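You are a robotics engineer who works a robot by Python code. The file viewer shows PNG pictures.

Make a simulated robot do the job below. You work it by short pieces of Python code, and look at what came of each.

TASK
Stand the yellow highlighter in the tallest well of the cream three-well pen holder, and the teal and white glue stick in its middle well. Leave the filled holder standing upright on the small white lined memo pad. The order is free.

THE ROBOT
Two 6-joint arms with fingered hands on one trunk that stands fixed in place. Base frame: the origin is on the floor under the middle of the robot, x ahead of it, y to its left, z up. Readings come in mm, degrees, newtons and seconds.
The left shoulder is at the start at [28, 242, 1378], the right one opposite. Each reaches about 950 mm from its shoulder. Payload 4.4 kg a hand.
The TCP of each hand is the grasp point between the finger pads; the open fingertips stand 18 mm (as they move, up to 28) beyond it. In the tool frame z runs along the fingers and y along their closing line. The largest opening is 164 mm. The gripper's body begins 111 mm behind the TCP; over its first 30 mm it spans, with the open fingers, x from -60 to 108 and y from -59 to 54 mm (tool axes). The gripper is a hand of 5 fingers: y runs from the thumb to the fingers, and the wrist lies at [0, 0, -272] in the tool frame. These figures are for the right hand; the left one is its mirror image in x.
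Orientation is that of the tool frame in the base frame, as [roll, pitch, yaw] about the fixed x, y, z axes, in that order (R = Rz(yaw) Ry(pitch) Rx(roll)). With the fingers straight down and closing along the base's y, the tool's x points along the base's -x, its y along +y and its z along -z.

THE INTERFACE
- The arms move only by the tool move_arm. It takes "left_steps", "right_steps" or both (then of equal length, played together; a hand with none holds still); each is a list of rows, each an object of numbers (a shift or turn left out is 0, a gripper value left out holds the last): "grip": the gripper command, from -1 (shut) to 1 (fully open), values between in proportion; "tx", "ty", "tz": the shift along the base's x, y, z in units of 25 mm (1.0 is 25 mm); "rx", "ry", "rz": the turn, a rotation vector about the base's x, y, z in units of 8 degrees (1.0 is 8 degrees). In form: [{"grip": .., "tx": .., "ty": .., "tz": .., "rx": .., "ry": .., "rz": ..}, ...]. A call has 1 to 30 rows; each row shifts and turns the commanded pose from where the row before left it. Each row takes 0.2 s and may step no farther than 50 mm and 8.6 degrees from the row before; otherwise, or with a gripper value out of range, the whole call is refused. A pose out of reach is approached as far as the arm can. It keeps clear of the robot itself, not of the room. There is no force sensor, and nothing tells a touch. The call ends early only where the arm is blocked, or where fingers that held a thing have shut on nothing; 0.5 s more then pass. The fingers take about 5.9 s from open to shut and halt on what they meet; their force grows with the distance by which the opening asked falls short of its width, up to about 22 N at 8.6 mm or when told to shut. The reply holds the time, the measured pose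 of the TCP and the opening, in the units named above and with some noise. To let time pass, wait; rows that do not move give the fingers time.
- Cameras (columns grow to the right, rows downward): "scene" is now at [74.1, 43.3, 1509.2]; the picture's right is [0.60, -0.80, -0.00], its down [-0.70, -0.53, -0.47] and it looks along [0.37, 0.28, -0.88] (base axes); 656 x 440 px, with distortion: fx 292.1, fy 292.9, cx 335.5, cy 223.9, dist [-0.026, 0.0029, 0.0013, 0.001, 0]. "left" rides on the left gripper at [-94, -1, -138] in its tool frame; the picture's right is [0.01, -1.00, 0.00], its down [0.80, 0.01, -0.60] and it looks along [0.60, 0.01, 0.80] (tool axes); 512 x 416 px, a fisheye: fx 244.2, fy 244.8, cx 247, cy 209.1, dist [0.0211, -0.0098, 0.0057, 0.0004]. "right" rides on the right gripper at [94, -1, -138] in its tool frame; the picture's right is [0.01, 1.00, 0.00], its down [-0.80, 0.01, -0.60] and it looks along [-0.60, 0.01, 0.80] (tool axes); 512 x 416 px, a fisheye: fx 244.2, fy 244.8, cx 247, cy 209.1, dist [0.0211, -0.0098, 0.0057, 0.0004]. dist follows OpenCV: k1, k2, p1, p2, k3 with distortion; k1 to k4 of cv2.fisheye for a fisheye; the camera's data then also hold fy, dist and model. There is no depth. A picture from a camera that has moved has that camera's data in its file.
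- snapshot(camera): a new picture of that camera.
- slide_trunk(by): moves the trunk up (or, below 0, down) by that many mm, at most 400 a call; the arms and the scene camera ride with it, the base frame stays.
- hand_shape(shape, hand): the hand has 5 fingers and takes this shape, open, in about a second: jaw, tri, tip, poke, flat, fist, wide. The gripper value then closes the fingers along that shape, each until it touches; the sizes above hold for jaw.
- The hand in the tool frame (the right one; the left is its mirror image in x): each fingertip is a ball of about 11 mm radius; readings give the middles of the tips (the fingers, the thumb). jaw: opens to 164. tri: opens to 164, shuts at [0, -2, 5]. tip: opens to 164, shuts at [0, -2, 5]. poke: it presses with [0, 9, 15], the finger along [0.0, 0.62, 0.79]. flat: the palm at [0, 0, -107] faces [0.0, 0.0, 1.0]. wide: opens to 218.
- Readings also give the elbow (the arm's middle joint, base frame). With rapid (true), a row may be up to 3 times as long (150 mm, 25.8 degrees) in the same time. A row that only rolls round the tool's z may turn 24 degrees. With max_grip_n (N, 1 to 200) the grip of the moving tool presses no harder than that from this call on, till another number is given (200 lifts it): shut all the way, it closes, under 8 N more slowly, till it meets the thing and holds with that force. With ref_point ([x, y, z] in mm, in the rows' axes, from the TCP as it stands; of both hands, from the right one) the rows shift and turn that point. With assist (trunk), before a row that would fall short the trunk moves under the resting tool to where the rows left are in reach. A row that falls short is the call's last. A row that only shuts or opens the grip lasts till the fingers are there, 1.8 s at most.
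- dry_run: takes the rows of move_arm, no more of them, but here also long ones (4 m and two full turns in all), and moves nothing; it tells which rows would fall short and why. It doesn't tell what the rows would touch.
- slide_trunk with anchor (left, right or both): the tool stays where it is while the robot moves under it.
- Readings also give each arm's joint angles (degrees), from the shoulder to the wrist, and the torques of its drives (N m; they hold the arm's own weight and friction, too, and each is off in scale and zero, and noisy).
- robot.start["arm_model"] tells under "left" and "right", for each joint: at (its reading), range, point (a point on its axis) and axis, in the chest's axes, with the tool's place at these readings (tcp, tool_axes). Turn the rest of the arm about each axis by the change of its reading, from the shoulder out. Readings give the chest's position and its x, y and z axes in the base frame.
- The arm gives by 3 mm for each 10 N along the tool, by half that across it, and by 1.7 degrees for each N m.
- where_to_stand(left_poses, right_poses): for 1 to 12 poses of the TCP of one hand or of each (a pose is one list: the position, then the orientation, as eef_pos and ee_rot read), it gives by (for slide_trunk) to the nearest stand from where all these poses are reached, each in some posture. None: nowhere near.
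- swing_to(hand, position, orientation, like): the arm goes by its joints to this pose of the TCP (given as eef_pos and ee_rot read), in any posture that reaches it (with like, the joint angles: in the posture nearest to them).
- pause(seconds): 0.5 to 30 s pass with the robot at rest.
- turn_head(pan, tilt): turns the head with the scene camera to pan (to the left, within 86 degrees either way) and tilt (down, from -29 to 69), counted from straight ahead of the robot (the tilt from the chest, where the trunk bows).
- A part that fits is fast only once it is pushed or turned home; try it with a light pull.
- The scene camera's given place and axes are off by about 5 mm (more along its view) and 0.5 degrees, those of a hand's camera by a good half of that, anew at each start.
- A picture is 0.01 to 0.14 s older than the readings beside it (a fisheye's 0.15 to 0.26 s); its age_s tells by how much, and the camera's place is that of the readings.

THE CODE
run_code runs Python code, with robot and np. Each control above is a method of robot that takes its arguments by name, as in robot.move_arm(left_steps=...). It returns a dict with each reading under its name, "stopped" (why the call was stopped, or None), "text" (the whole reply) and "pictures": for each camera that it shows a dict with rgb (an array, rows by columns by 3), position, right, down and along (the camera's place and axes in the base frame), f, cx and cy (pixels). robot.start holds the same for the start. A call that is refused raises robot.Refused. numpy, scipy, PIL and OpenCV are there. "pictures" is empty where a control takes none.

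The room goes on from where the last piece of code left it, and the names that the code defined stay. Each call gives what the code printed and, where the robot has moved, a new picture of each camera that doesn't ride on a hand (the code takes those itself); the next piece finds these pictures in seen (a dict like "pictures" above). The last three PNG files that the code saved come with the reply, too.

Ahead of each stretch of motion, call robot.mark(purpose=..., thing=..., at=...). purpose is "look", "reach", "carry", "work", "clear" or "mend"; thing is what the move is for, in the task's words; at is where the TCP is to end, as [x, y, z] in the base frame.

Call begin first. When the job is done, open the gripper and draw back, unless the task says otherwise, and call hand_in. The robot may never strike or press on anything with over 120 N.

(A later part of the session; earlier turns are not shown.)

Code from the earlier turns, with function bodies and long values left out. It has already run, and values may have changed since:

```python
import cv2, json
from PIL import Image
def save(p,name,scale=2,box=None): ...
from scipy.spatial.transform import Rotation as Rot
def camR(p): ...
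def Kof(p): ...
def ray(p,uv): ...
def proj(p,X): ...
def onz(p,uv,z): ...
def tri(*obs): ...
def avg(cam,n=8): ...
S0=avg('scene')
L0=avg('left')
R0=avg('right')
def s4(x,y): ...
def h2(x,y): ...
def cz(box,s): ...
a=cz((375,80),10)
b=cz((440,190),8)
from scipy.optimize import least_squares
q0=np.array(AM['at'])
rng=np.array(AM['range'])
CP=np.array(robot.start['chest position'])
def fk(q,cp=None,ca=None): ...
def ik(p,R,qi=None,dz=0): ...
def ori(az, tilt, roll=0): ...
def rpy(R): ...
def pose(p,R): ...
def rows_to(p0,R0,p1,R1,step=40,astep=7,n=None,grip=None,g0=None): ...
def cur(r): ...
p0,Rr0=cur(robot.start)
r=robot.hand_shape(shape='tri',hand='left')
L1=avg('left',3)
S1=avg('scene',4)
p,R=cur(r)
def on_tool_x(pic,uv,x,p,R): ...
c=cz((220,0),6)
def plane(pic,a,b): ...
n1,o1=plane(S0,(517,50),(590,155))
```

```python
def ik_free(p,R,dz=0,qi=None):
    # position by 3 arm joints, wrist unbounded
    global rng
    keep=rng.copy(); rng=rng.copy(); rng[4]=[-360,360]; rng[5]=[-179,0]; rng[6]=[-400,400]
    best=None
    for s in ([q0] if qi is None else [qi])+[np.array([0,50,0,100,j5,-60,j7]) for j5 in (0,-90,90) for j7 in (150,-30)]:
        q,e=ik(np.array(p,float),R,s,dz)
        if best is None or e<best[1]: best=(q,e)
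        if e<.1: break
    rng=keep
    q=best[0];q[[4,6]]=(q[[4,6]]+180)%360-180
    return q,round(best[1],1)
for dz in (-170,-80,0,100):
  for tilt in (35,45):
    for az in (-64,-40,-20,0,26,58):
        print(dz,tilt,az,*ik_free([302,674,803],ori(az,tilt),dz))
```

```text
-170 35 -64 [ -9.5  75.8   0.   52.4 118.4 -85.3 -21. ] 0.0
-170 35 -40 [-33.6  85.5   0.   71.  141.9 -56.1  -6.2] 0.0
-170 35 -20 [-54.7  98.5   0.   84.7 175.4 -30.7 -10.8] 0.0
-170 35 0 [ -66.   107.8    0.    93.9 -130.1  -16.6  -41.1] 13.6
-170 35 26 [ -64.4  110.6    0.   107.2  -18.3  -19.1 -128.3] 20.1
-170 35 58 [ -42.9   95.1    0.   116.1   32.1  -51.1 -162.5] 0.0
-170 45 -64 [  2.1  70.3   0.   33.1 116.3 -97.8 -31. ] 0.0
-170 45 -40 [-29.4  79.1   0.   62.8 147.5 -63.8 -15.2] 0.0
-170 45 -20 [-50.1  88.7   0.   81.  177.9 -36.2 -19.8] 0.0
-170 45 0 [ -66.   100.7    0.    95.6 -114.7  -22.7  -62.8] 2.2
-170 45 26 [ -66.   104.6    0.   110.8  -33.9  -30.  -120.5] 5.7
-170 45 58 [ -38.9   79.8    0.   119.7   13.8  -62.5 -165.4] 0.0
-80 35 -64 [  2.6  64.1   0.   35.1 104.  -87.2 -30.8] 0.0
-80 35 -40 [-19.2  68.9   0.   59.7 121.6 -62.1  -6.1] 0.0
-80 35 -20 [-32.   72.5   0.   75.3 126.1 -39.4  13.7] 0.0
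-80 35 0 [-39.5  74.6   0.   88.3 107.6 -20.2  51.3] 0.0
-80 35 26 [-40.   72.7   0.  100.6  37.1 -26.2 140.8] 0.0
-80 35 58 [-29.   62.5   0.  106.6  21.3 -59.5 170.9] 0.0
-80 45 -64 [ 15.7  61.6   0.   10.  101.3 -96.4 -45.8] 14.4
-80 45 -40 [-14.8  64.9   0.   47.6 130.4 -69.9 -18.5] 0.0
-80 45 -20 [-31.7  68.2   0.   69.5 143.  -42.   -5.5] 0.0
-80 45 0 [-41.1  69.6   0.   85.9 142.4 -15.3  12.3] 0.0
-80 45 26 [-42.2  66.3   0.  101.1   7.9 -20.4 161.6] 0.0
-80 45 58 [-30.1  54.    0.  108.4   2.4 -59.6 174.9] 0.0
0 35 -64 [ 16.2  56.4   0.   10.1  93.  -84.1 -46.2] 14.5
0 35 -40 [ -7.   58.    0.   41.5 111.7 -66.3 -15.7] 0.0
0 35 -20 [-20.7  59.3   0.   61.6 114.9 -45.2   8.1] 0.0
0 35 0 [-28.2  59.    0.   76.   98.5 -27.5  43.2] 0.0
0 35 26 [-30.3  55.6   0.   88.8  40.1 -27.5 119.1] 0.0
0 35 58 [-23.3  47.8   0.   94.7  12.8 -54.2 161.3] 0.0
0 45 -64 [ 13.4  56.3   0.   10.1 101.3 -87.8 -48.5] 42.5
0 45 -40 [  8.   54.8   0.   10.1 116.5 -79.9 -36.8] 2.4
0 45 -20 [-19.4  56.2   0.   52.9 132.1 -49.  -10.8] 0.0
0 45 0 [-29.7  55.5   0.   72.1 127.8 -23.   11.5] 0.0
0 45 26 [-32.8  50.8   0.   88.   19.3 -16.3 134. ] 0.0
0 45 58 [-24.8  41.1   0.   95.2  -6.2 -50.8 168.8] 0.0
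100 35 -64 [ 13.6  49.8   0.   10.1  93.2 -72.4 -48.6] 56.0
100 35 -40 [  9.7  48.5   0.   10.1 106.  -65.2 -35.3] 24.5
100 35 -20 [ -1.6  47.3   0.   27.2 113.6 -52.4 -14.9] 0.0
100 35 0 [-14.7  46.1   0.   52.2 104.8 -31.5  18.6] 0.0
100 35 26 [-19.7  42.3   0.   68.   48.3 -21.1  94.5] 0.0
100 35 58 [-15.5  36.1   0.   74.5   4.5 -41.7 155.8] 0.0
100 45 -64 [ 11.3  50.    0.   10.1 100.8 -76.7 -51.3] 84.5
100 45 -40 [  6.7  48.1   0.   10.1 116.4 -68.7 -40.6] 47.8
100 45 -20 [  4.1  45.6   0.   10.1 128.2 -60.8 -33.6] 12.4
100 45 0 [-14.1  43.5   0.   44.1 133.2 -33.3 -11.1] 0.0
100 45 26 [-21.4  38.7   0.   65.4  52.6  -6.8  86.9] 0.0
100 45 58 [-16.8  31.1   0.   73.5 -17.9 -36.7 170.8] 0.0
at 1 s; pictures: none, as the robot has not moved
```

```python
print('left thing',onz(L0,h2(10,505),780),onz(L0,h2(75,580),745))
for dz in (-170,-100,-50,0):
    print('dz',dz)
    print(' hl grasp',*ik_free([345,418,765],ori(34,0),dz),*ik_free([345,418,860],ori(34,0),dz))
    for az in (-40,-20,0,26,58,90,116):
        print(' hl ins',az,*ik_free([316,644,980],ori(az,90),dz),*ik_free([316,644,900],ori(az,90),dz))
    for az in (-154,-110,-64,-20,26):
        print(' glue',az,*ik_free([416,732,835],ori(az,0),dz),*ik_free([302,674,975],ori(az,0),dz),*ik_free([302,674,890],ori(az,0),dz))
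```

```text
left thing [ 117.2 1348.9  780. ] [-154.3 1406.1  745. ]
dz -170
 hl grasp [  -2.5   47.9    0.   117.4   50.3 -105.6  144. ] 0.0 [   2.    64.7    0.   123.8   69.6 -105.3  156. ] 0.0
 hl ins -40 [ -31.1   76.9    0.    56.3 -170.   -89.2  -29.9] 0.0 [-16.   64.8   0.   40.2 173.  -96.2 -28.7] 0.0
 hl ins -20 [ -59.1   88.     0.    82.  -132.2  -72.   -56.9] 0.0 [ -40.7   69.     0.    71.5 -158.2  -66.7  -46. ] 0.0
 hl ins 0 [ -66.    88.7    0.    99.1 -104.5  -65.7  -82.4] 17.6 [ -52.6   70.1    0.    93.  -125.2  -51.   -75.9] 0.0
 hl ins 26 [ -66.    89.7    0.   122.1  -65.2  -72.5 -119. ] 8.6 [ -51.8   61.5    0.   112.6  -81.7  -48.3 -124.9] 0.0
 hl ins 58 [ -36.1   55.5    0.   132.6  -45.4  -81.8 -172.4] 0.0 [ -33.3   37.2    0.   120.9  -59.3  -66.7 -172.5] 0.0
 hl ins 90 [  -7.7   32.2    0.   119.6  -60.4 -103.2  162.1] 0.0 [ -9.5  24.1   0.  108.6 -66.5 -94.7 172.2] 0.0
 hl ins 116 [  10.2   31.3    0.    97.6  -67.7 -121.7  161. ] 0.0 [   8.9   25.7    0.    86.9  -67.1 -117.1  173.8] 0.0
 glue -154 [ 20.6  67.7   0.   54.6  61.8 -94.3 -90.5] 0.0 [-21.4 110.7   0.   80.3 115.4 -77.9 -80.1] 35.7 [-34.1 110.7   0.   86.6 116.1 -60.3 -79. ] 12.1
 glue -110 [ 20.6  67.7   0.   54.5  61.8 -94.3 -46.5] 0.0 [-21.4 110.7   0.   80.3 115.4 -77.9 -36.1] 35.7 [-34.1 110.7   0.   86.6 116.1 -60.3 -35. ] 12.0
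 glue -64 [ 20.6  67.7   0.   54.5  61.8 -94.3  -0.5] 0.0 [-21.4 110.7   0.   80.3 115.4 -77.9   9.9] 35.7 [-34.1 110.7   0.   86.6 116.1 -60.3  11. ] 12.0
 glue -20 [ 20.6  67.7   0.   54.5  61.8 -94.3  43.5] 0.0 [-21.4 110.7   0.   80.3 115.4 -77.9  53.9] 35.7 [-34.1 110.7   0.   86.6 116.1 -60.3  55. ] 12.0
 glue 26 [ 20.6  67.7   0.   54.5  61.8 -94.3  89.5] 0.0 [-21.4 110.7   0.   80.3 115.4 -77.9  99.9] 35.7 [-34.1 110.7   0.   86.6 116.1 -60.3 101. ] 12.0
dz -100
 hl grasp [  -4.6   38.2    0.   110.1   39.  -101.2  135.1] 0.0 [  -1.5   51.9    0.   119.5   55.1 -106.3  147.4] 0.0
 hl ins -40 [-18.1  66.2   0.   43.  175.1 -94.9 -28.5] 0.0 [   2.9   56.8    0.    10.1  156.2 -110.4  -34.8] 8.4
 hl ins -20 [ -42.5   70.8    0.    73.1 -155.6  -66.6  -47. ] 0.0 [ -28.9   57.9    0.    57.7 -173.5  -71.4  -41.5] 0.0
 hl ins 0 [ -54.6   72.6    0.    94.4 -121.8  -52.3  -77.4] 0.0 [ -41.5   56.2    0.    81.4 -146.1  -48.6  -65.6] 0.0
 hl ins 26 [ -53.2   64.3    0.   114.1  -79.4  -50.4 -125.1] 0.0 [ -43.5   46.7    0.   101.   -99.5  -39.3 -117.8] 0.0
 hl ins 58 [ -33.6   38.9    0.   122.5  -57.6  -68.3 -173.2] 0.0 [ -30.5   28.     0.   108.8  -70.8  -58.6 -165.1] 0.0
 hl ins 90 [ -9.4  24.9   0.  110.1 -65.8 -95.6 170.8] 0.0 [  -9.1   19.3    0.    96.8  -70.7  -89.6 -177.6] 0.0
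 hl ins 116 [   8.9   26.3    0.    88.4  -67.2 -117.7  172.2] 0.0 [   9.8   21.9    0.    74.4  -65.8 -113.  -174.3] 0.0
 glue -154 [ 21.3  61.6   0.   47.4  56.6 -87.9 -94.4] 0.0 [-32.  110.7   0.   85.5 116.1 -63.5 -79.3] 17.4 [-21.3  90.2   0.   88.   92.1 -69.6 -72.7] 0.0
 glue -110 [ 21.3  61.6   0.   47.4  56.6 -87.9 -50.4] 0.0 [-32.  110.7   0.   85.5 116.1 -63.5 -35.3] 17.4 [-21.3  90.2   0.   88.   92.1 -69.6 -28.7] 0.0
 glue -64 [ 21.3  61.6   0.   47.4  56.6 -87.9  -4.5] 0.0 [-32.  110.7   0.   85.5 116.1 -63.5  10.7] 17.4 [-21.3  90.1   0.   88.   92.1 -69.6  17.3] 0.0
 glue -20 [ 21.3  61.6   0.   47.4  56.6 -87.8  39.5] 0.0 [-32.  110.7   0.   85.5 116.1 -63.5  54.7] 17.4 [-21.3  90.2   0.   88.   92.1 -69.6  61.3] 0.0
 glue 26 [ 21.3  61.6   0.   47.4  56.6 -87.8  85.5] 0.0 [-32.  110.7   0.   85.5 116.1 -63.5 100.7] 17.4 [-21.3  90.2   0.   88.   92.1 -69.6 107.3] 0.0
dz -50
 hl grasp [ -5.2  32.7   0.  103.5  32.8 -96.2 129.7] 0.0 [  -3.4   44.1    0.   115.    45.9 -104.4  140.7] 0.0
 hl ins -40 [  -5.    59.6    0.    23.6  163.2 -104.7  -30.8] 0.0 [   2.    53.6    0.    10.1  154.8 -107.1  -38.2] 30.2
 hl ins -20 [ -33.9   62.2    0.    64.3 -167.5  -68.7  -42.9] 0.0 [-19.5  51.6   0.   42.9 177.8 -78.7 -40.8] 0.0
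 hl ins 0 [ -45.9   61.4    0.    86.7 -137.8  -48.4  -69.8] 0.0 [ -34.4   48.9    0.    70.9 -157.6  -51.6  -60.1] 0.0
 hl ins 26 [ -46.8   52.2    0.   106.3  -91.5  -42.  -122. ] 0.0 [ -38.3   39.6    0.    91.3 -113.4  -37.8 -108.7] 0.0
 hl ins 58 [ -31.8   31.4    0.   114.2  -65.8  -61.6 -168.9] 0.0 [ -27.8   23.6    0.    99.   -79.2  -55.4 -157.3] 0.0
 hl ins 90 [ -9.5  21.1   0.  102.2 -69.  -91.6 177.9] 0.0 [  -7.6   16.9    0.    86.9  -73.4  -86.9 -169.7] 0.0
 hl ins 116 [   9.1   23.4    0.    80.2  -66.4 -114.8 -179.5] 0.0 [  12.1   19.8    0.    62.9  -64.5 -109.7 -165. ] 0.0
 glue -154 [ 23.9  57.1   0.   38.7  52.7 -82.2 -98.8] 0.0 [-31.1 103.5   0.   89.1 106.7 -60.5 -75.1] 0.0 [-15.5  78.7   0.   84.8  80.7 -74.2 -74. ] 0.0
 glue -110 [ 23.9  57.1   0.   38.7  52.7 -82.2 -54.8] 0.0 [-31.  103.5   0.   89.1 106.7 -60.6 -31.1] 0.0 [-15.5  78.7   0.   84.8  80.7 -74.2 -30. ] 0.0
 glue -64 [ 23.9  57.1   0.   38.6  52.7 -82.2  -8.9] 0.0 [-31.  103.5   0.   89.1 106.6 -60.6  14.9] 0.0 [-15.5  78.7   0.   84.8  80.7 -74.2  16. ] 0.0
 glue -20 [ 23.9  57.1   0.   38.6  52.7 -82.2  35.1] 0.0 [-31.  103.5   0.   89.1 106.6 -60.6  58.9] 0.0 [-15.5  78.7   0.   84.8  80.7 -74.2  60. ] 0.0
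 glue 26 [ 23.9  57.1   0.   38.6  52.7 -82.2  81.1] 0.0 [-31.1 103.5   0.   89.1 106.7 -60.6 104.9] 0.0 [-15.5  78.7   0.   84.8  80.7 -74.2 106. ] 0.0
dz 0
 hl grasp [ -5.   28.2   0.   95.7  28.2 -90.1 125.2] 0.0 [  -4.7   37.6    0.   109.4   38.3 -100.8  134.6] 0.0
 hl ins -40 [   2.5   55.5    0.    10.1  155.6 -109.1  -36.2] 16.9 [   1.3   50.8    0.    10.1  153.5 -103.4  -41.3] 53.3
 hl ins -20 [ -25.4   55.2    0.    52.5 -177.1  -73.9  -40.9] 0.0 [ -1.6  46.1   0.   10.1 167.1 -95.4 -43.7] 3.7
 hl ins 0 [ -38.6   53.1    0.    77.4 -151.   -49.4  -63.2] 0.0 [ -26.7   43.1    0.    57.5 -166.4  -57.7  -56.7] 0.0
 hl ins 26 [ -41.4   43.6    0.    97.3 -105.1  -38.3 -114.4] 0.0 [ -32.8   34.2    0.    80.1 -126.4  -39.6  -99.2] 0.0
 hl ins 58 [ -29.5   26.1    0.   105.   -74.1  -57.1 -162.2] 0.0 [ -24.4   20.4    0.    87.9  -87.6  -54.  -148.2] 0.0
 hl ins 90 [  -8.6   18.2    0.    93.   -71.8  -88.4 -174.5] 0.0 [  -4.8   15.1    0.    75.3  -75.8  -84.8 -161. ] 0.0
 hl ins 116 [  10.5   21.     0.    70.1  -65.3 -111.7 -170.7] 0.0 [  16.5   18.1    0.    47.4  -62.7 -105.5 -154.2] 0.0
 glue -154 [  31.3   52.6    0.    21.1   48.2  -73.5 -107. ] 0.0 [-19.2  86.3   0.   87.2  88.2 -71.4 -72.8] 0.0 [-11.6  69.7   0.   80.2  72.2 -75.6 -77. ] 0.0
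 glue -110 [ 31.3  52.6   0.   21.   48.2 -73.5 -63. ] 0.0 [-19.2  86.3   0.   87.2  88.2 -71.4 -28.8] 0.0 [-11.6  69.7   0.   80.2  72.2 -75.6 -33. ] 0.0
 glue -64 [ 31.3  52.6   0.   21.   48.2 -73.5 -17.1] 0.0 [-19.2  86.3   0.   87.2  88.2 -71.5  17.2] 0.0 [-11.6  69.7   0.   80.2  72.2 -75.6  13. ] 0.0
 glue -20 [ 31.4  52.6   0.   20.9  48.2 -73.4  26.9] 0.0 [-19.2  86.3   0.   87.2  88.2 -71.5  61.2] 0.0 [-11.6  69.7   0.   80.2  72.2 -75.6  57. ] 0.0
 glue 26 [ 31.3  52.6   0.   21.   48.2 -73.5  72.9] 0.0 [-19.2  86.3   0.   87.2  88.2 -71.4 107.2] 0.0 [-11.6  69.7   0.   80.2  72.2 -75.6 103. ] 0.0
at 1 s; pictures: none, as the robot has not moved
```

```python
e=np.array([0.711,-0.703,0])
for pic,uv in [(S0,(517,50)),(S0,(590,155)),(S0,(640,225)),(R0,h2(320,535)),(R0,h2(420,610)),(R0,h2(312,487)),(R0,h2(500,600))]:
    print([round(onz(pic,uv,z)@e) for z in (750,800,850,900,950)])
print('hand',[round(np.array(v)@e) for v in [(662,-352,0),(726,-300,0)]])
print('wall at floor',onz(R0,h2(400,230),0)@e,onz(S0,(520,340),0)@e)
save(R0,'r.png',3,(0,150,320,416))
p,R=cur(r)
print(robot.dry_run(left_steps=rows_to(p,R,[755,316,915],ori(6,42)))['text'])
print(ik(np.array([755,316,915]),ori(6,42)),ik(np.array([858,327,795]),ori(6,42),dz=-180))
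```

```text
[987, 924, 860, 797, 733]
[976, 913, 850, 788, 725]
[979, 916, 853, 790, 727]
[1023, 959, 895, 830, 766]
[1061, 991, 922, 852, 782]
[960, 904, 849, 794, 739]
[962, 907, 851, 796, 740]
hand [718, 727]
wall at floor 931.0351149333486 930.250463106179
every row is in reach
left fingertips at the last pose, as now bent (base frame): [[778.0, 412.0, 942.0], [757.0, 410.0, 923.0], [736.0, 408.0, 904.0], [715.0, 405.0, 884.0], [765.0, 220.0, 916.0]]
(array([ 32.4,  14.5,   0. ,  65.8,   7.4, -56. , 101.4]), 1.15124791303808e-13) (array([ 57.9,  17.5,   0. ,  27.6,  13.2, -43.8,  96.3]), 4.860201381667731e-13)
at 1 s; pictures: scene, r.png
```

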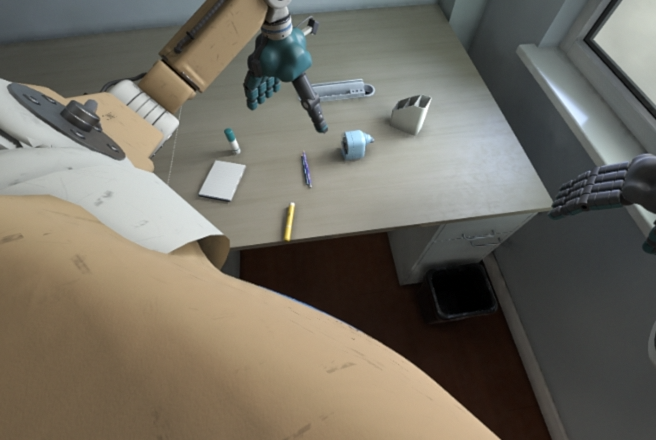

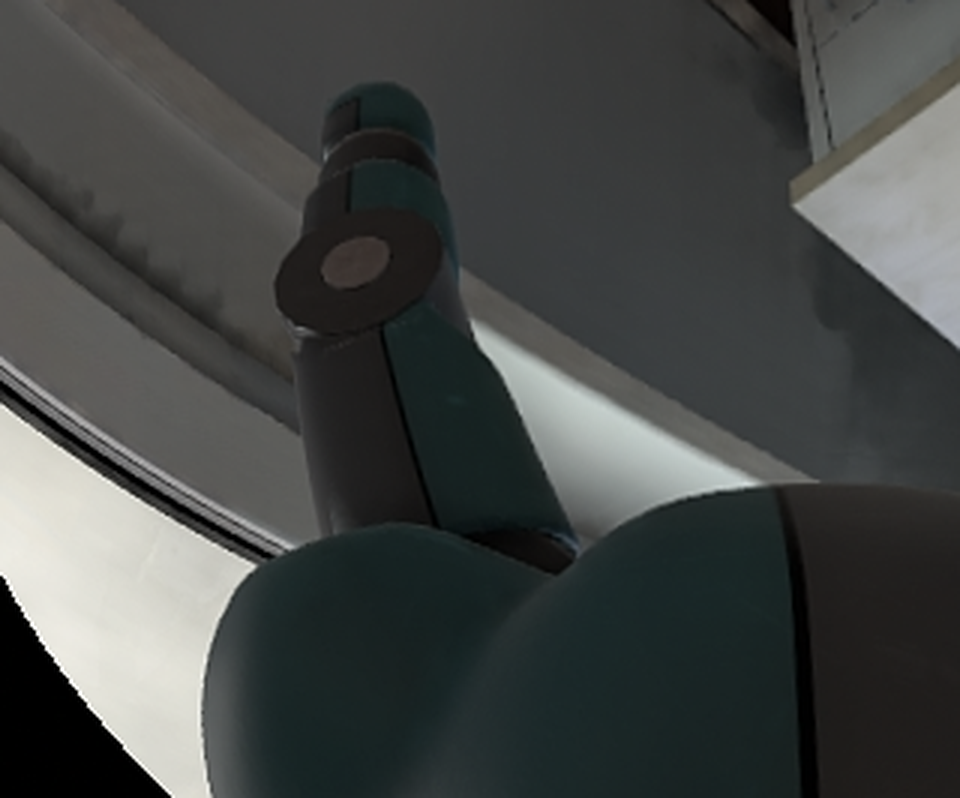

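```python
from scipy.interpolate import CubicSpline, PchipInterpolator
from scipy.spatial.transform import Slerp
CMD=[np.array(robot.start['left_eef_pos']),cur(robot.start)[1]]
def path_rows(ways,start,step=36,astep=6.5,grip=None,nmin=2):
    # ways: list of (pos,R); smooth path with eased ends
    Ps=np.array([start[0]]+[w[0] for w in ways],float); Rs=Rot.from_matrix([start[1]]+[w[1] for w in ways])
    seg=[max(np.linalg.norm(Ps[i+1]-Ps[i])/step,np.degrees((Rs[i+1]*Rs[i].inv()).magnitude())/astep,1e-3) for i in range(len(ways))]
    t=np.r_[0,np.cumsum(seg)]
    n=max(nmin,int(np.ceil(t[-1]+1)))
    w=np.ones(n); 
    if n>2: w[0]=w[-1]=.5
    s=np.clip(np.r_[0,np.cumsum(w)]/w.sum()*t[-1],0,t[-1])
    pp=PchipInterpolator(t,Ps)(s); rr=Slerp(t,Rs)(s)
    rows=[]
    for i in range(n):
        v=np.r_[(pp[i+1]-pp[i])/25,np.degrees((rr[i+1]*rr[i].inv()).as_rotvec())/8]
        d=dict(zip(['tx','ty','tz','rx','ry','rz'],map(float,v)))
        if grip is not None: d['grip']=float(grip)
        rows.append(d)
    return rows
def brief(r):
    for k in ['stopped','clock','left_eef_pos','left_ee_rot','left_grip_width','left_fingertips','left_joint angles','left_joint torques','left_elbow','chest position','right_eef_pos']:
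        print(k,r.get(k))
    ex=[k for k in r if k not in robot.start]
    for k in ex: print('EXTRA',k,r[k])
LAST=r
def go(ways,dry=False,kw={},**k):
    global LAST
    rows=path_rows(ways,cur(LAST),**k)
    if dry:
        print(len(rows),robot.dry_run(left_steps=rows)['text']);return
    LAST=robot.move_arm(left_steps=rows,**kw); brief(LAST); return LAST
robot.mark(purpose='reach',thing='cream three-well pen holder',at=[755,316,915])
go([([755,316,915],ori(6,42))])
S2=avg('scene',4)
LAST=robot.slide_trunk(by=-190,anchor='left'); brief(LAST); print(LAST['chest axes'])
L2=avg('left',4); S3=avg('scene',4)
save(L2,'l.png',2); save(S3,'s.png',2)
```

```text
stopped None
clock 4.2
left_eef_pos [752.5, 316.1, 918.1]
left_ee_rot [179.9, 42.1, -174.1]
left_grip_width 163.7
left_fingertips [[-42.8, 92.6, 5.9], [-14.2, 93.6, 5.5], [13.1, 92.8, 6.8], [42.6, 92.9, 6.3], [-0.2, -96.9, 2.6]]
left_joint angles [30.4, 14.5, 0.0, 70.5, 7.0, -58.2, 101.8]
left_joint torques [24.27, 4.46, -0.3, 10.54, -0.46, 1.85, -0.2]
left_elbow [235.7, 312.6, 1100.2]
chest position [11.4, 0.4, 1375.6]
right_eef_pos [661.9, -242.0, 960.7]
EXTRA left joints allow a turn about the tool's z of [270.0, -70.0]
stopped None
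clock 7.6
left_eef_pos [752.2, 315.2, 919.0]
left_ee_rot [179.9, 42.1, -174.1]
left_grip_width 163.7
left_fingertips [[-42.8, 92.6, 5.9], [-14.2, 93.6, 5.5], [13.1, 92.8, 6.8], [42.6, 92.9, 6.3], [-0.2, -96.9, 2.6]]
left_joint angles [40.5, 23.1, 0.0, 90.2, 14.0, -85.6, 105.9]
left_joint torques [24.13, 5.11, 0.2, 8.38, -0.82, 1.85, -0.26]
left_elbow [286.3, 350.1, 955.8]
chest position [18.2, 0.2, 1186.4]
right_eef_pos [659.8, -241.7, 771.7]
[[0.9989, 0.0, -0.0467], [0.0, 1.0, -0.0006], [0.0467, 0.0006, 0.9989]]
at 8 s; pictures: scene, l.png, s.png
```

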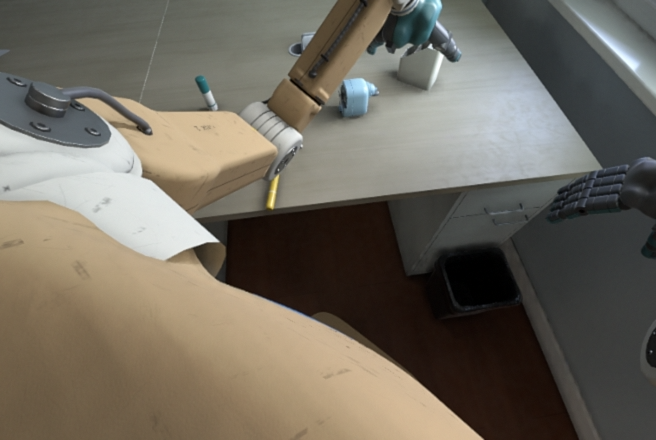

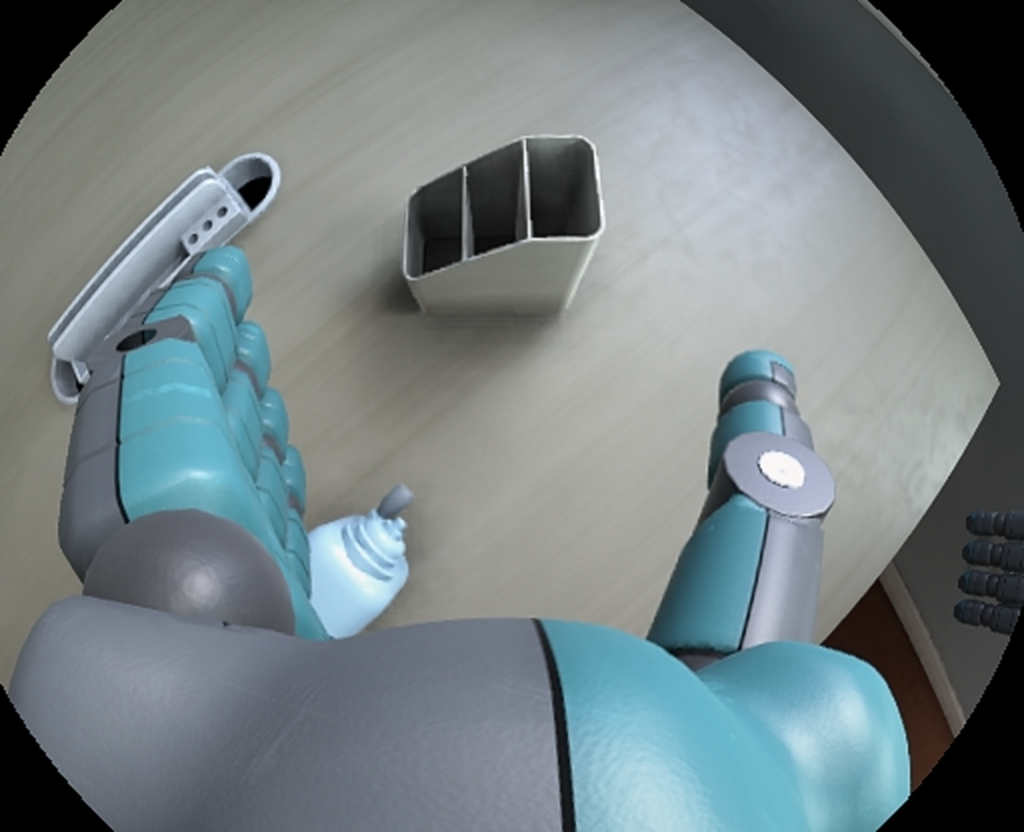

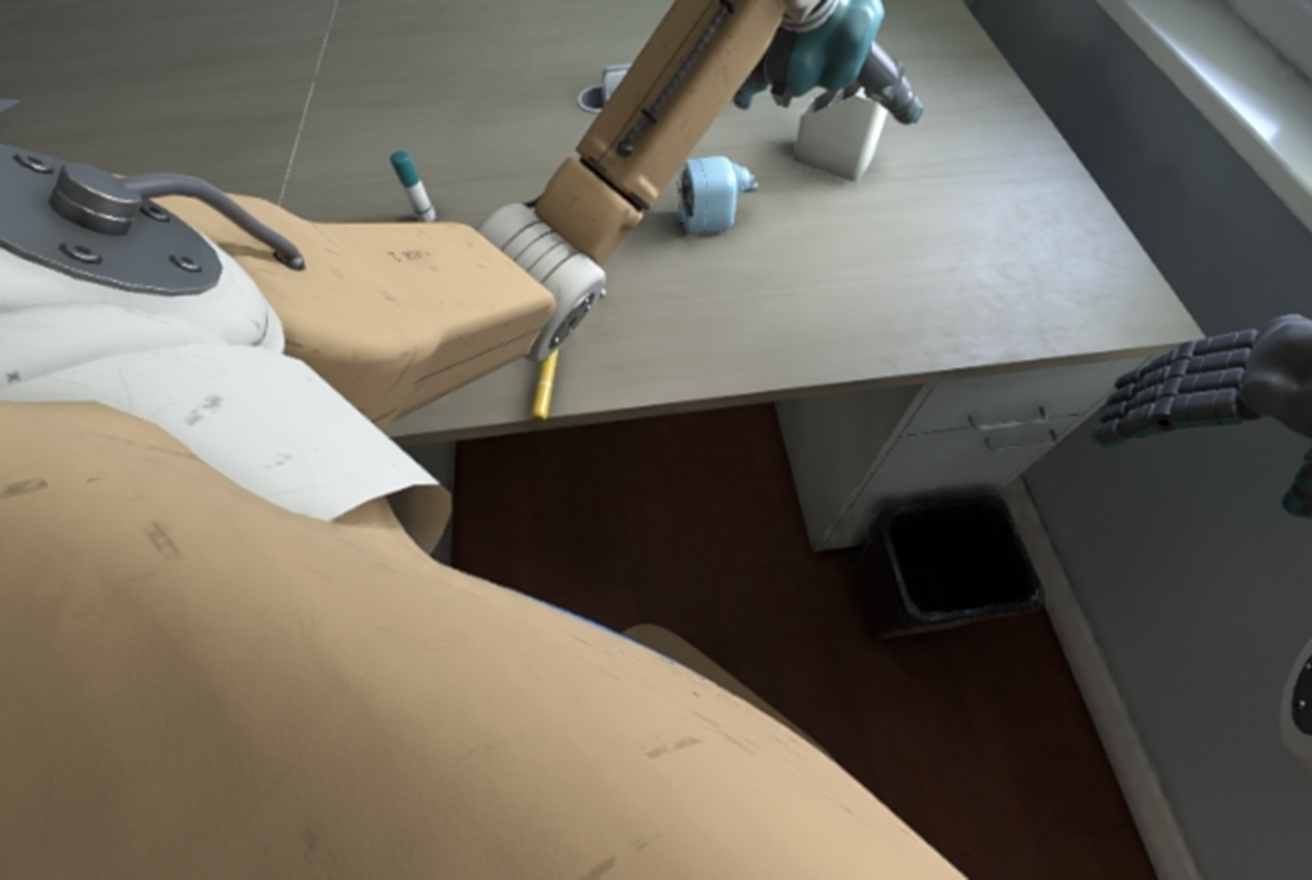

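```python
save(L2,'l.png',9,(190,55,315,170))
print(L2['position'],L2['along'])
print('corner',*tri((S0,(553,205)),(R0,h2(528,434)),(L2,h2(1000,383))),*tri((R0,h2(528,434)),(L2,h2(1000,383))))
for n,u,v,w in [('peak near',(388,255),(450,460),(529,239)),('peak far',(460,147),None,(524,138)),('div near',(290,280),None,(465,261)),('div far',(350,178),None,(465,166))]:
    o=[(S0,a(*u)),(L2,h2(*w))]+([(R0,b(*v))] if v else [])
    print(n,*tri(*o))
```

```text
[ 728.8  311.8 1084.8] [ 0.1  0.  -1. ]
corner [ 845.9 -207.6  754.1] [3.1, 2.4, 2.2] [ 846.  -209.9  754.1] [1.4, 1.4]
peak near [835.7 309.1 869. ] [3.2, 1.6, 2.2]
peak far [896.6 316.5 867.1] [2.9, 2.9]
div near [833.1 340.4 842.5] [0.5, 0.5]
div far [895.6 350.1 838.2] [2.9, 2.9]
at 8 s; pictures: l.png
```

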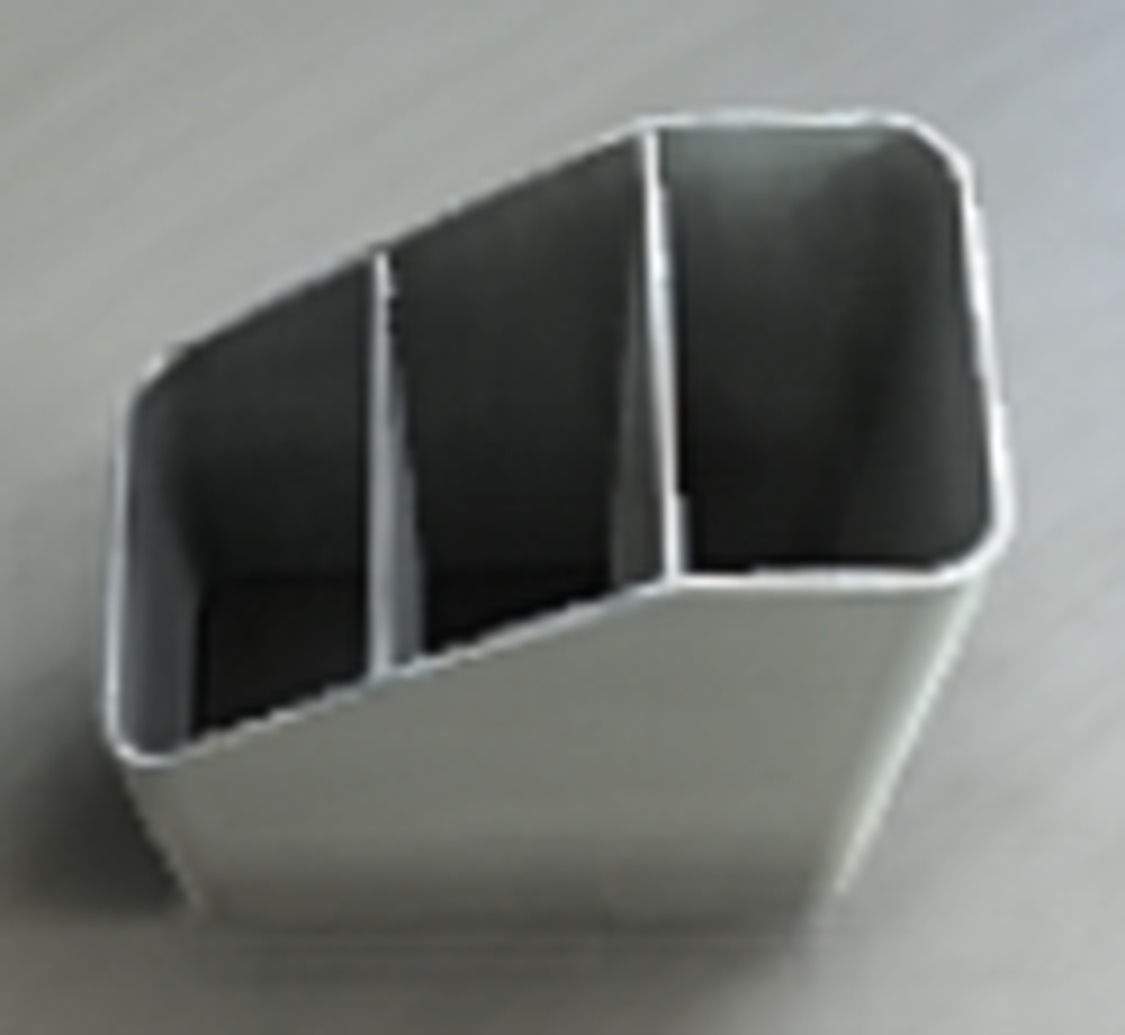

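```python
def holder_curves(sh):
    L,W,H,Hl,d1,d2=sh; rc=7
    def hz(y): return np.where(y<d1,H,H+(Hl-H)*(y-d1)/(L/2-d1))
    pts=[]
    for k,(sx,sy) in enumerate([(1,1),(-1,1),(-1,-1),(1,-1)]):
        for t in np.linspace(0,90,6):
            an=np.radians(90*k+t);pts.append([sx*(W/2-rc)+rc*np.cos(an),sy*(L/2-rc)+rc*np.sin(an)])
    pts=np.array(pts+[pts[0]]); s=np.r_[0,np.cumsum(np.linalg.norm(np.diff(pts,axis=0),axis=1))]
    u=np.linspace(0,s[-1],200); xy=np.stack([np.interp(u,s,pts[:,i]) for i in (0,1)],1)
    xs=np.linspace(-W/2,W/2,10)
    return dict(rim=np.c_[xy,hz(xy[:,1])],base=np.c_[xy,0*u],d1=np.c_[xs,0*xs+d1,0*xs+H],d2=np.c_[xs,0*xs+d2,0*xs+hz(d2)])
def dcurve(uv,C):
    A=C[:-1];B=C[1:];d=B-A;t=np.clip(((uv-A)*d).sum(1)/((d*d).sum(1)+1e-9),0,1)
    v=uv-(A+t[:,None]*d);i=np.argmin((v*v).sum(1));return np.linalg.norm(v[i])*np.sign(d[i,0]*v[i,1]-d[i,1]*v[i,0])
def Rz(a): return Rot.from_euler('z',a,degrees=True).as_matrix()
z9=cz((190,55),9)
obs=dict(rim=[(700,120),(780,118),(880,118),(940,140),(970,200),(988,350),(1003,500),(985,552),(900,580),(760,582),(600,607),(480,645),(300,710),(200,745),(130,755),(113,700),(117,550),(125,430),(145,380),(250,308),(520,182),(600,142)],base=[(260,928),(500,930),(780,926),(835,895)])
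pts={('d1',0):(676,583),('d1',-1):(647,125),('d2',0):(380,680),('d2',-1):(381,250)}
def res(x,z0):
    C=holder_curves(x[3:]);out=[]
    Cw={k:proj(L2,v@Rz(x[2]).T+[x[0],x[1],z0]) for k,v in C.items()}
    for k,l in obs.items(): out+=[dcurve(np.array(z9(*u)),Cw[k]) for u in l]
    for (k,i),u in pts.items(): out+=list(Cw[k][i]-z9(*u))
    return np.array(out)
for z0 in (745,750):
    s=least_squares(res,[865,328,7,100,62,120,70,-16,16],args=(z0,));print(z0,s.x,np.abs(s.fun).max())
HX=s.x
def overlay(pic,curves,name,scale,box=None,col=(255,0,0)):
    box=box or (0,0,pic['rgb'].shape[1],pic['rgb'].shape[0])
    im=Image.fromarray(pic['rgb']).crop(box);im=np.array(im.resize((int(im.width*scale),int(im.height*scale)),Image.LANCZOS))
    for C in curves:
        u=((proj(pic,C)-box[:2]+.5)*scale-.5).round().astype(np.int32)
        if len(u)==1: cv2.circle(im,tuple(map(int,u[0])),4,col,1)
        else: cv2.polylines(im,[u],False,col,1,cv2.LINE_AA)
    Image.fromarray(im).save(name)
Cw=[v@Rz(HX[2]).T+[HX[0],HX[1],750] for v in holder_curves(HX[3:]).values()]
overlay(L2,Cw,'l.png',7,(190,55,315,170)); overlay(S0,Cw,'s.png',10,(375,80,445,145)); overlay(R0,Cw,'r.png',8,(440,190,512,290))
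```

```text
745 [865.3 327.9   6.5 106.5  62.3 125.1  71.1 -17.2  16.1] 1.295203185188929
750 [863.4 327.7   6.5 105.   61.4 123.2  69.9 -16.9  15.9] 1.2917497301836218
at 8 s; pictures: l.png, s.png, r.png
```

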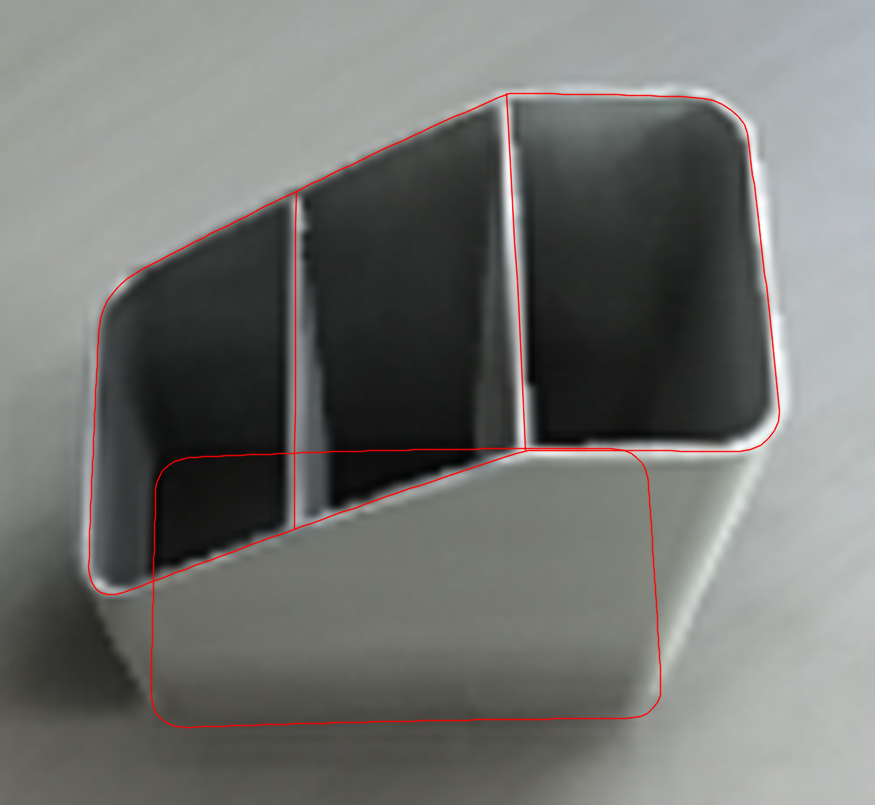

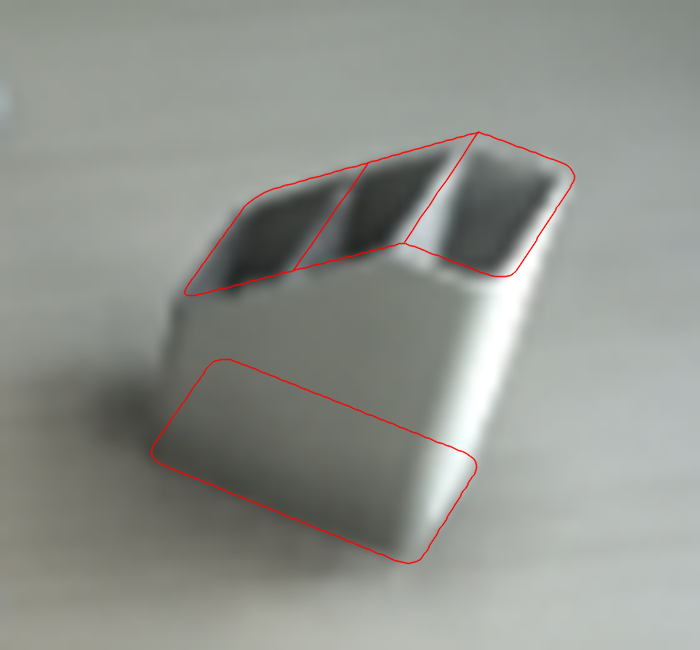

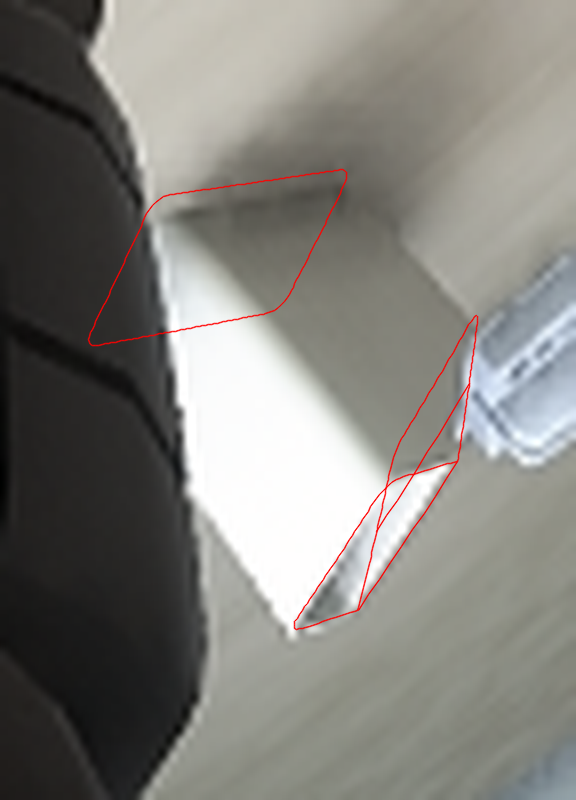

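```python
robot.mark(purpose='reach',thing='cream three-well pen holder',at=[846,327,810])
go([([846,327,810],ori(9,42))],dry=True)
go([([846,327,810],ori(9,42))],step=26,grip=0.8)
L3=avg('left',3)
save(L3,'l0.png',2)
overlay(L3,Cw,'l.png',2)
```

```text
6 every row is in reach
left fingertips at the last pose, as now bent (base frame): [[867.0, 425.0, 834.0], [846.0, 421.0, 814.0], [825.0, 418.0, 795.0], [804.0, 415.0, 776.0], [863.0, 232.0, 807.0]]
stopped None
clock 9.4
left_eef_pos [847.2, 328.7, 808.6]
left_ee_rot [-179.9, 41.7, -171.1]
left_grip_width 148.7
left_fingertips [[-42.8, 85.3, 6.4], [-14.2, 85.4, 6.8], [14.1, 85.5, 6.6], [43.5, 86.3, 7.2], [-0.2, -89.0, 3.1]]
left_joint angles [50.7, 18.4, 0.0, 51.5, 9.0, -58.4, 103.7]
left_joint torques [28.36, 4.85, -0.03, 9.88, -0.49, 1.74, -0.18]
left_elbow [332.1, 306.8, 993.5]
chest position [18.6, 0.1, 1186.4]
right_eef_pos [661.6, -241.3, 770.2]
EXTRA left joints allow a turn about the tool's z of [270.0, -60.0]
at 9 s; pictures: scene, l0.png, l.png
```

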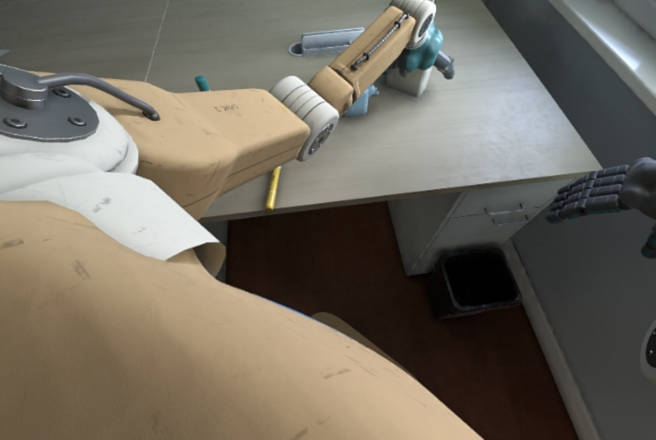

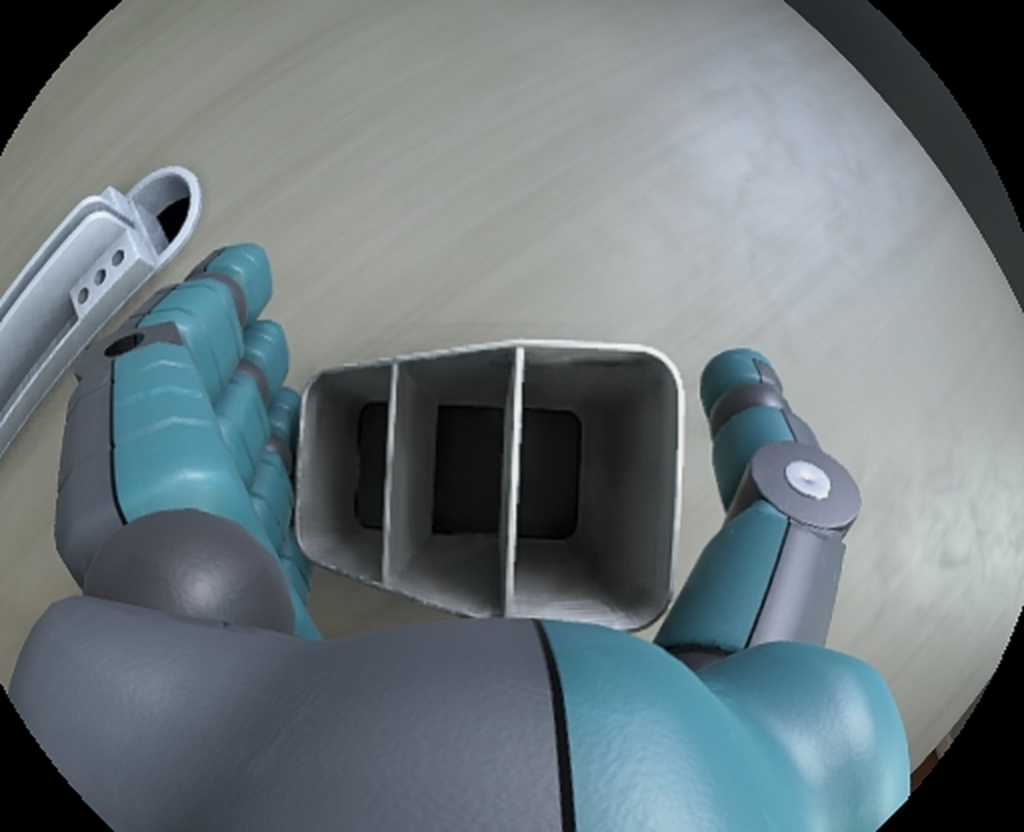

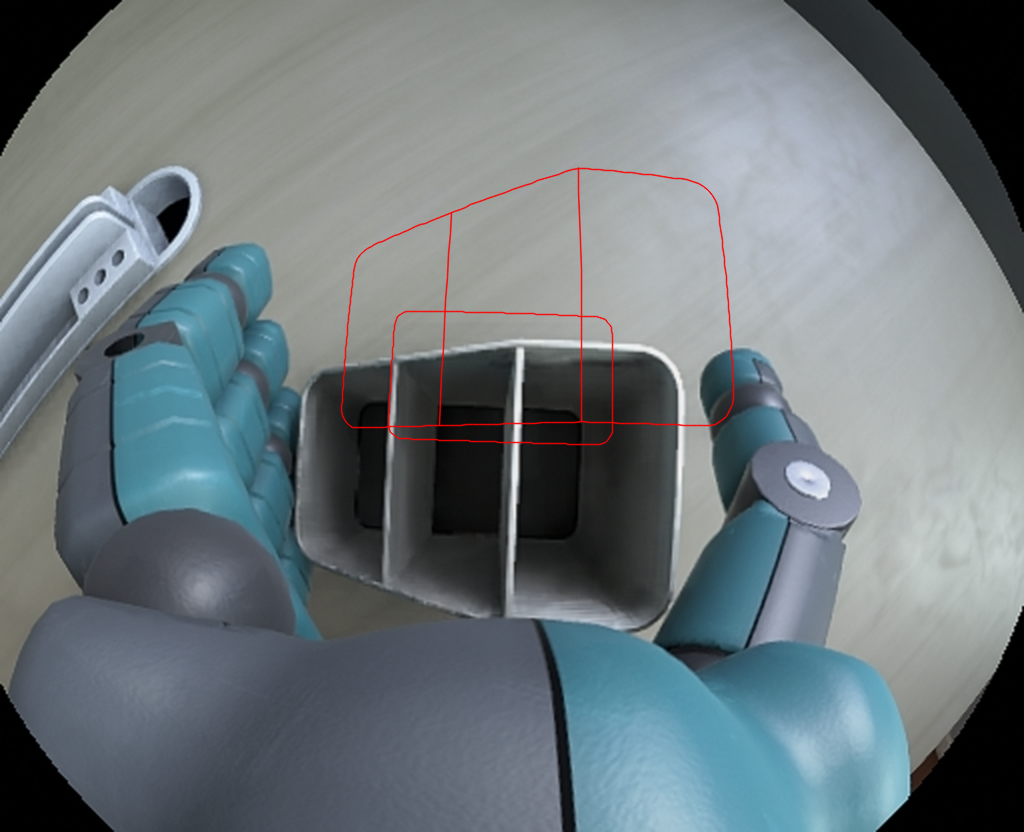

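```python
L3=avg('left',3); S4=avg('scene',4)
Image.fromarray(np.vstack([np.array(Image.fromarray(s_['rgb']).crop((180,0,500,130)).resize((1280,520),Image.LANCZOS)) for s_ in (S3,S4)])).save('s.png')
save(L3,'l.png',5,(135,160,355,325))
rr=robot.snapshot(camera='left'); print(rr['text'])
```

```text
taken
at 9 s; pictures: s.png, l.png
```

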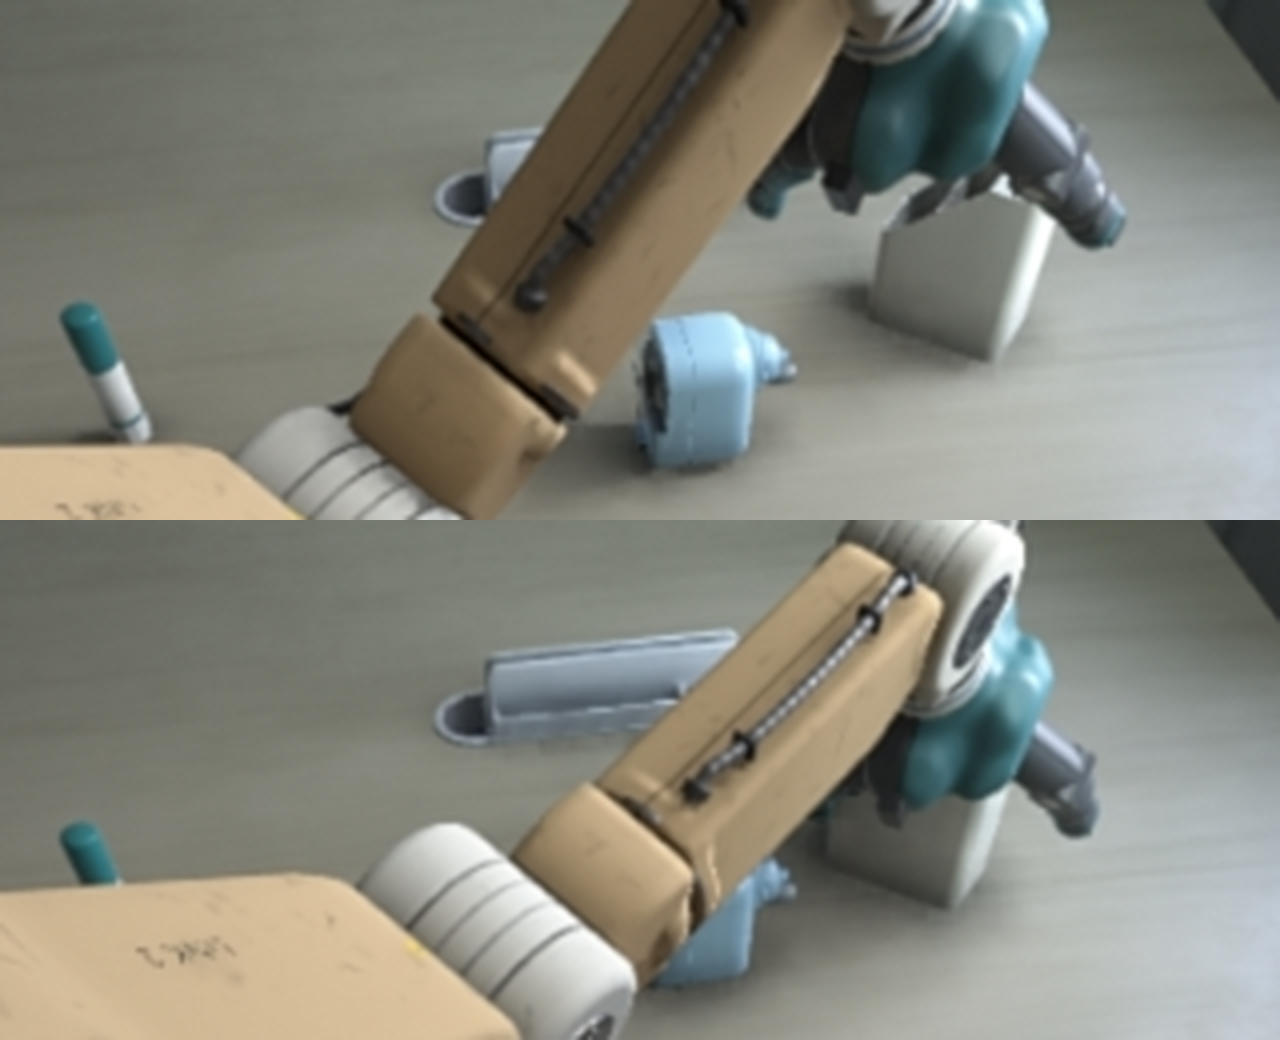

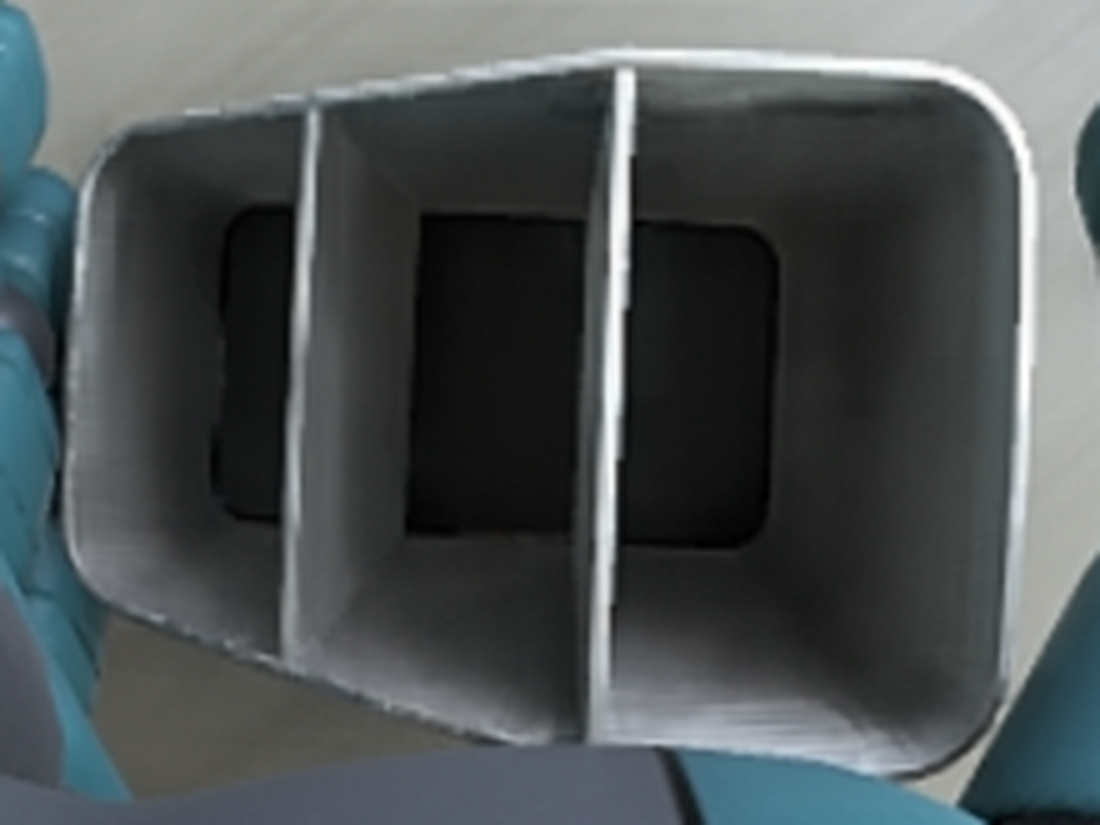

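```python
z5=cz((135,160),5)
obs3=dict(rim=[(200,115),(450,78),(560,62),(720,58),(850,62),(940,75),(1000,115),(1026,200),(1022,400),(1010,620),(990,720),(930,772),(200,633),(400,710),(100,600),(70,540),(72,400),(80,250),(97,160)],floor=[(260,207),(480,214),(700,225),(778,290),(772,480),(700,548),(480,534),(250,518),(213,460),(222,260)])
pts3={('d1',-1):(627,56),('d2',0):(289,668),('d2',-1):(314,99)}
obs3['d1']=[(617,350),(598,720)]
def res3(x,z0):
    C=holder_curves(x[3:9]);out=[]
    C['floor']=C['base']*[(x[4]-2)/x[4],(x[3]-2)/x[3],1]+[0,0,3]
    Cw={k:proj(L3,v@Rz(x[2]).T+[x[0],x[1],z0]) for k,v in C.items()}
    for k,l in obs3.items(): out+=[dcurve(np.array(z5(*u)),Cw[k]) for u in l]
    for (k,i),u in pts3.items(): out+=list(Cw[k][i]-z5(*u))
    return np.array(out)
for z0 in (745,750,755):
    s=least_squares(res3,[824,338,7,105,62,122,70,-16,16],args=(z0,));print(z0,s.x,np.abs(s.fun).max())
    s2=least_squares(res,[865,328,7,100,62,120,70,-16,16],args=(z0,));print('   ',s2.x)
    if z0==750: H3=s.x
p,R=cur(LAST)
Cw=[v@Rz(H3[2]).T+[H3[0],H3[1],750] for v in holder_curves(H3[3:]).values()]
T=(Cw[0]-p)@R; print(T.min(0),T.max(0))
```

```text
745 [817.6 337.1   5.6 107.5  62.  127.2  70.7 -18.1  14.7] 2.046850422261022
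    [865.3 327.9   6.5 106.5  62.3 125.1  71.1 -17.2  16.1]
750 [817.7 336.9   5.6 105.2  60.6 124.5  69.1 -17.7  14.4] 1.9192682977040867
    [863.4 327.7   6.5 105.   61.4 123.2  69.9 -16.9  15.9]
755 [817.9 336.6   5.6 102.9  59.3 121.8  67.5 -17.4  14. ] 1.79588419623734
    [861.4 327.4   6.5 103.5  60.5 121.3  68.9 -16.7  15.7]
[-44.8 -41.3 -89.5] [31.8 66.4 -7. ]
at 9 s; pictures: none, as the robot has not moved
```

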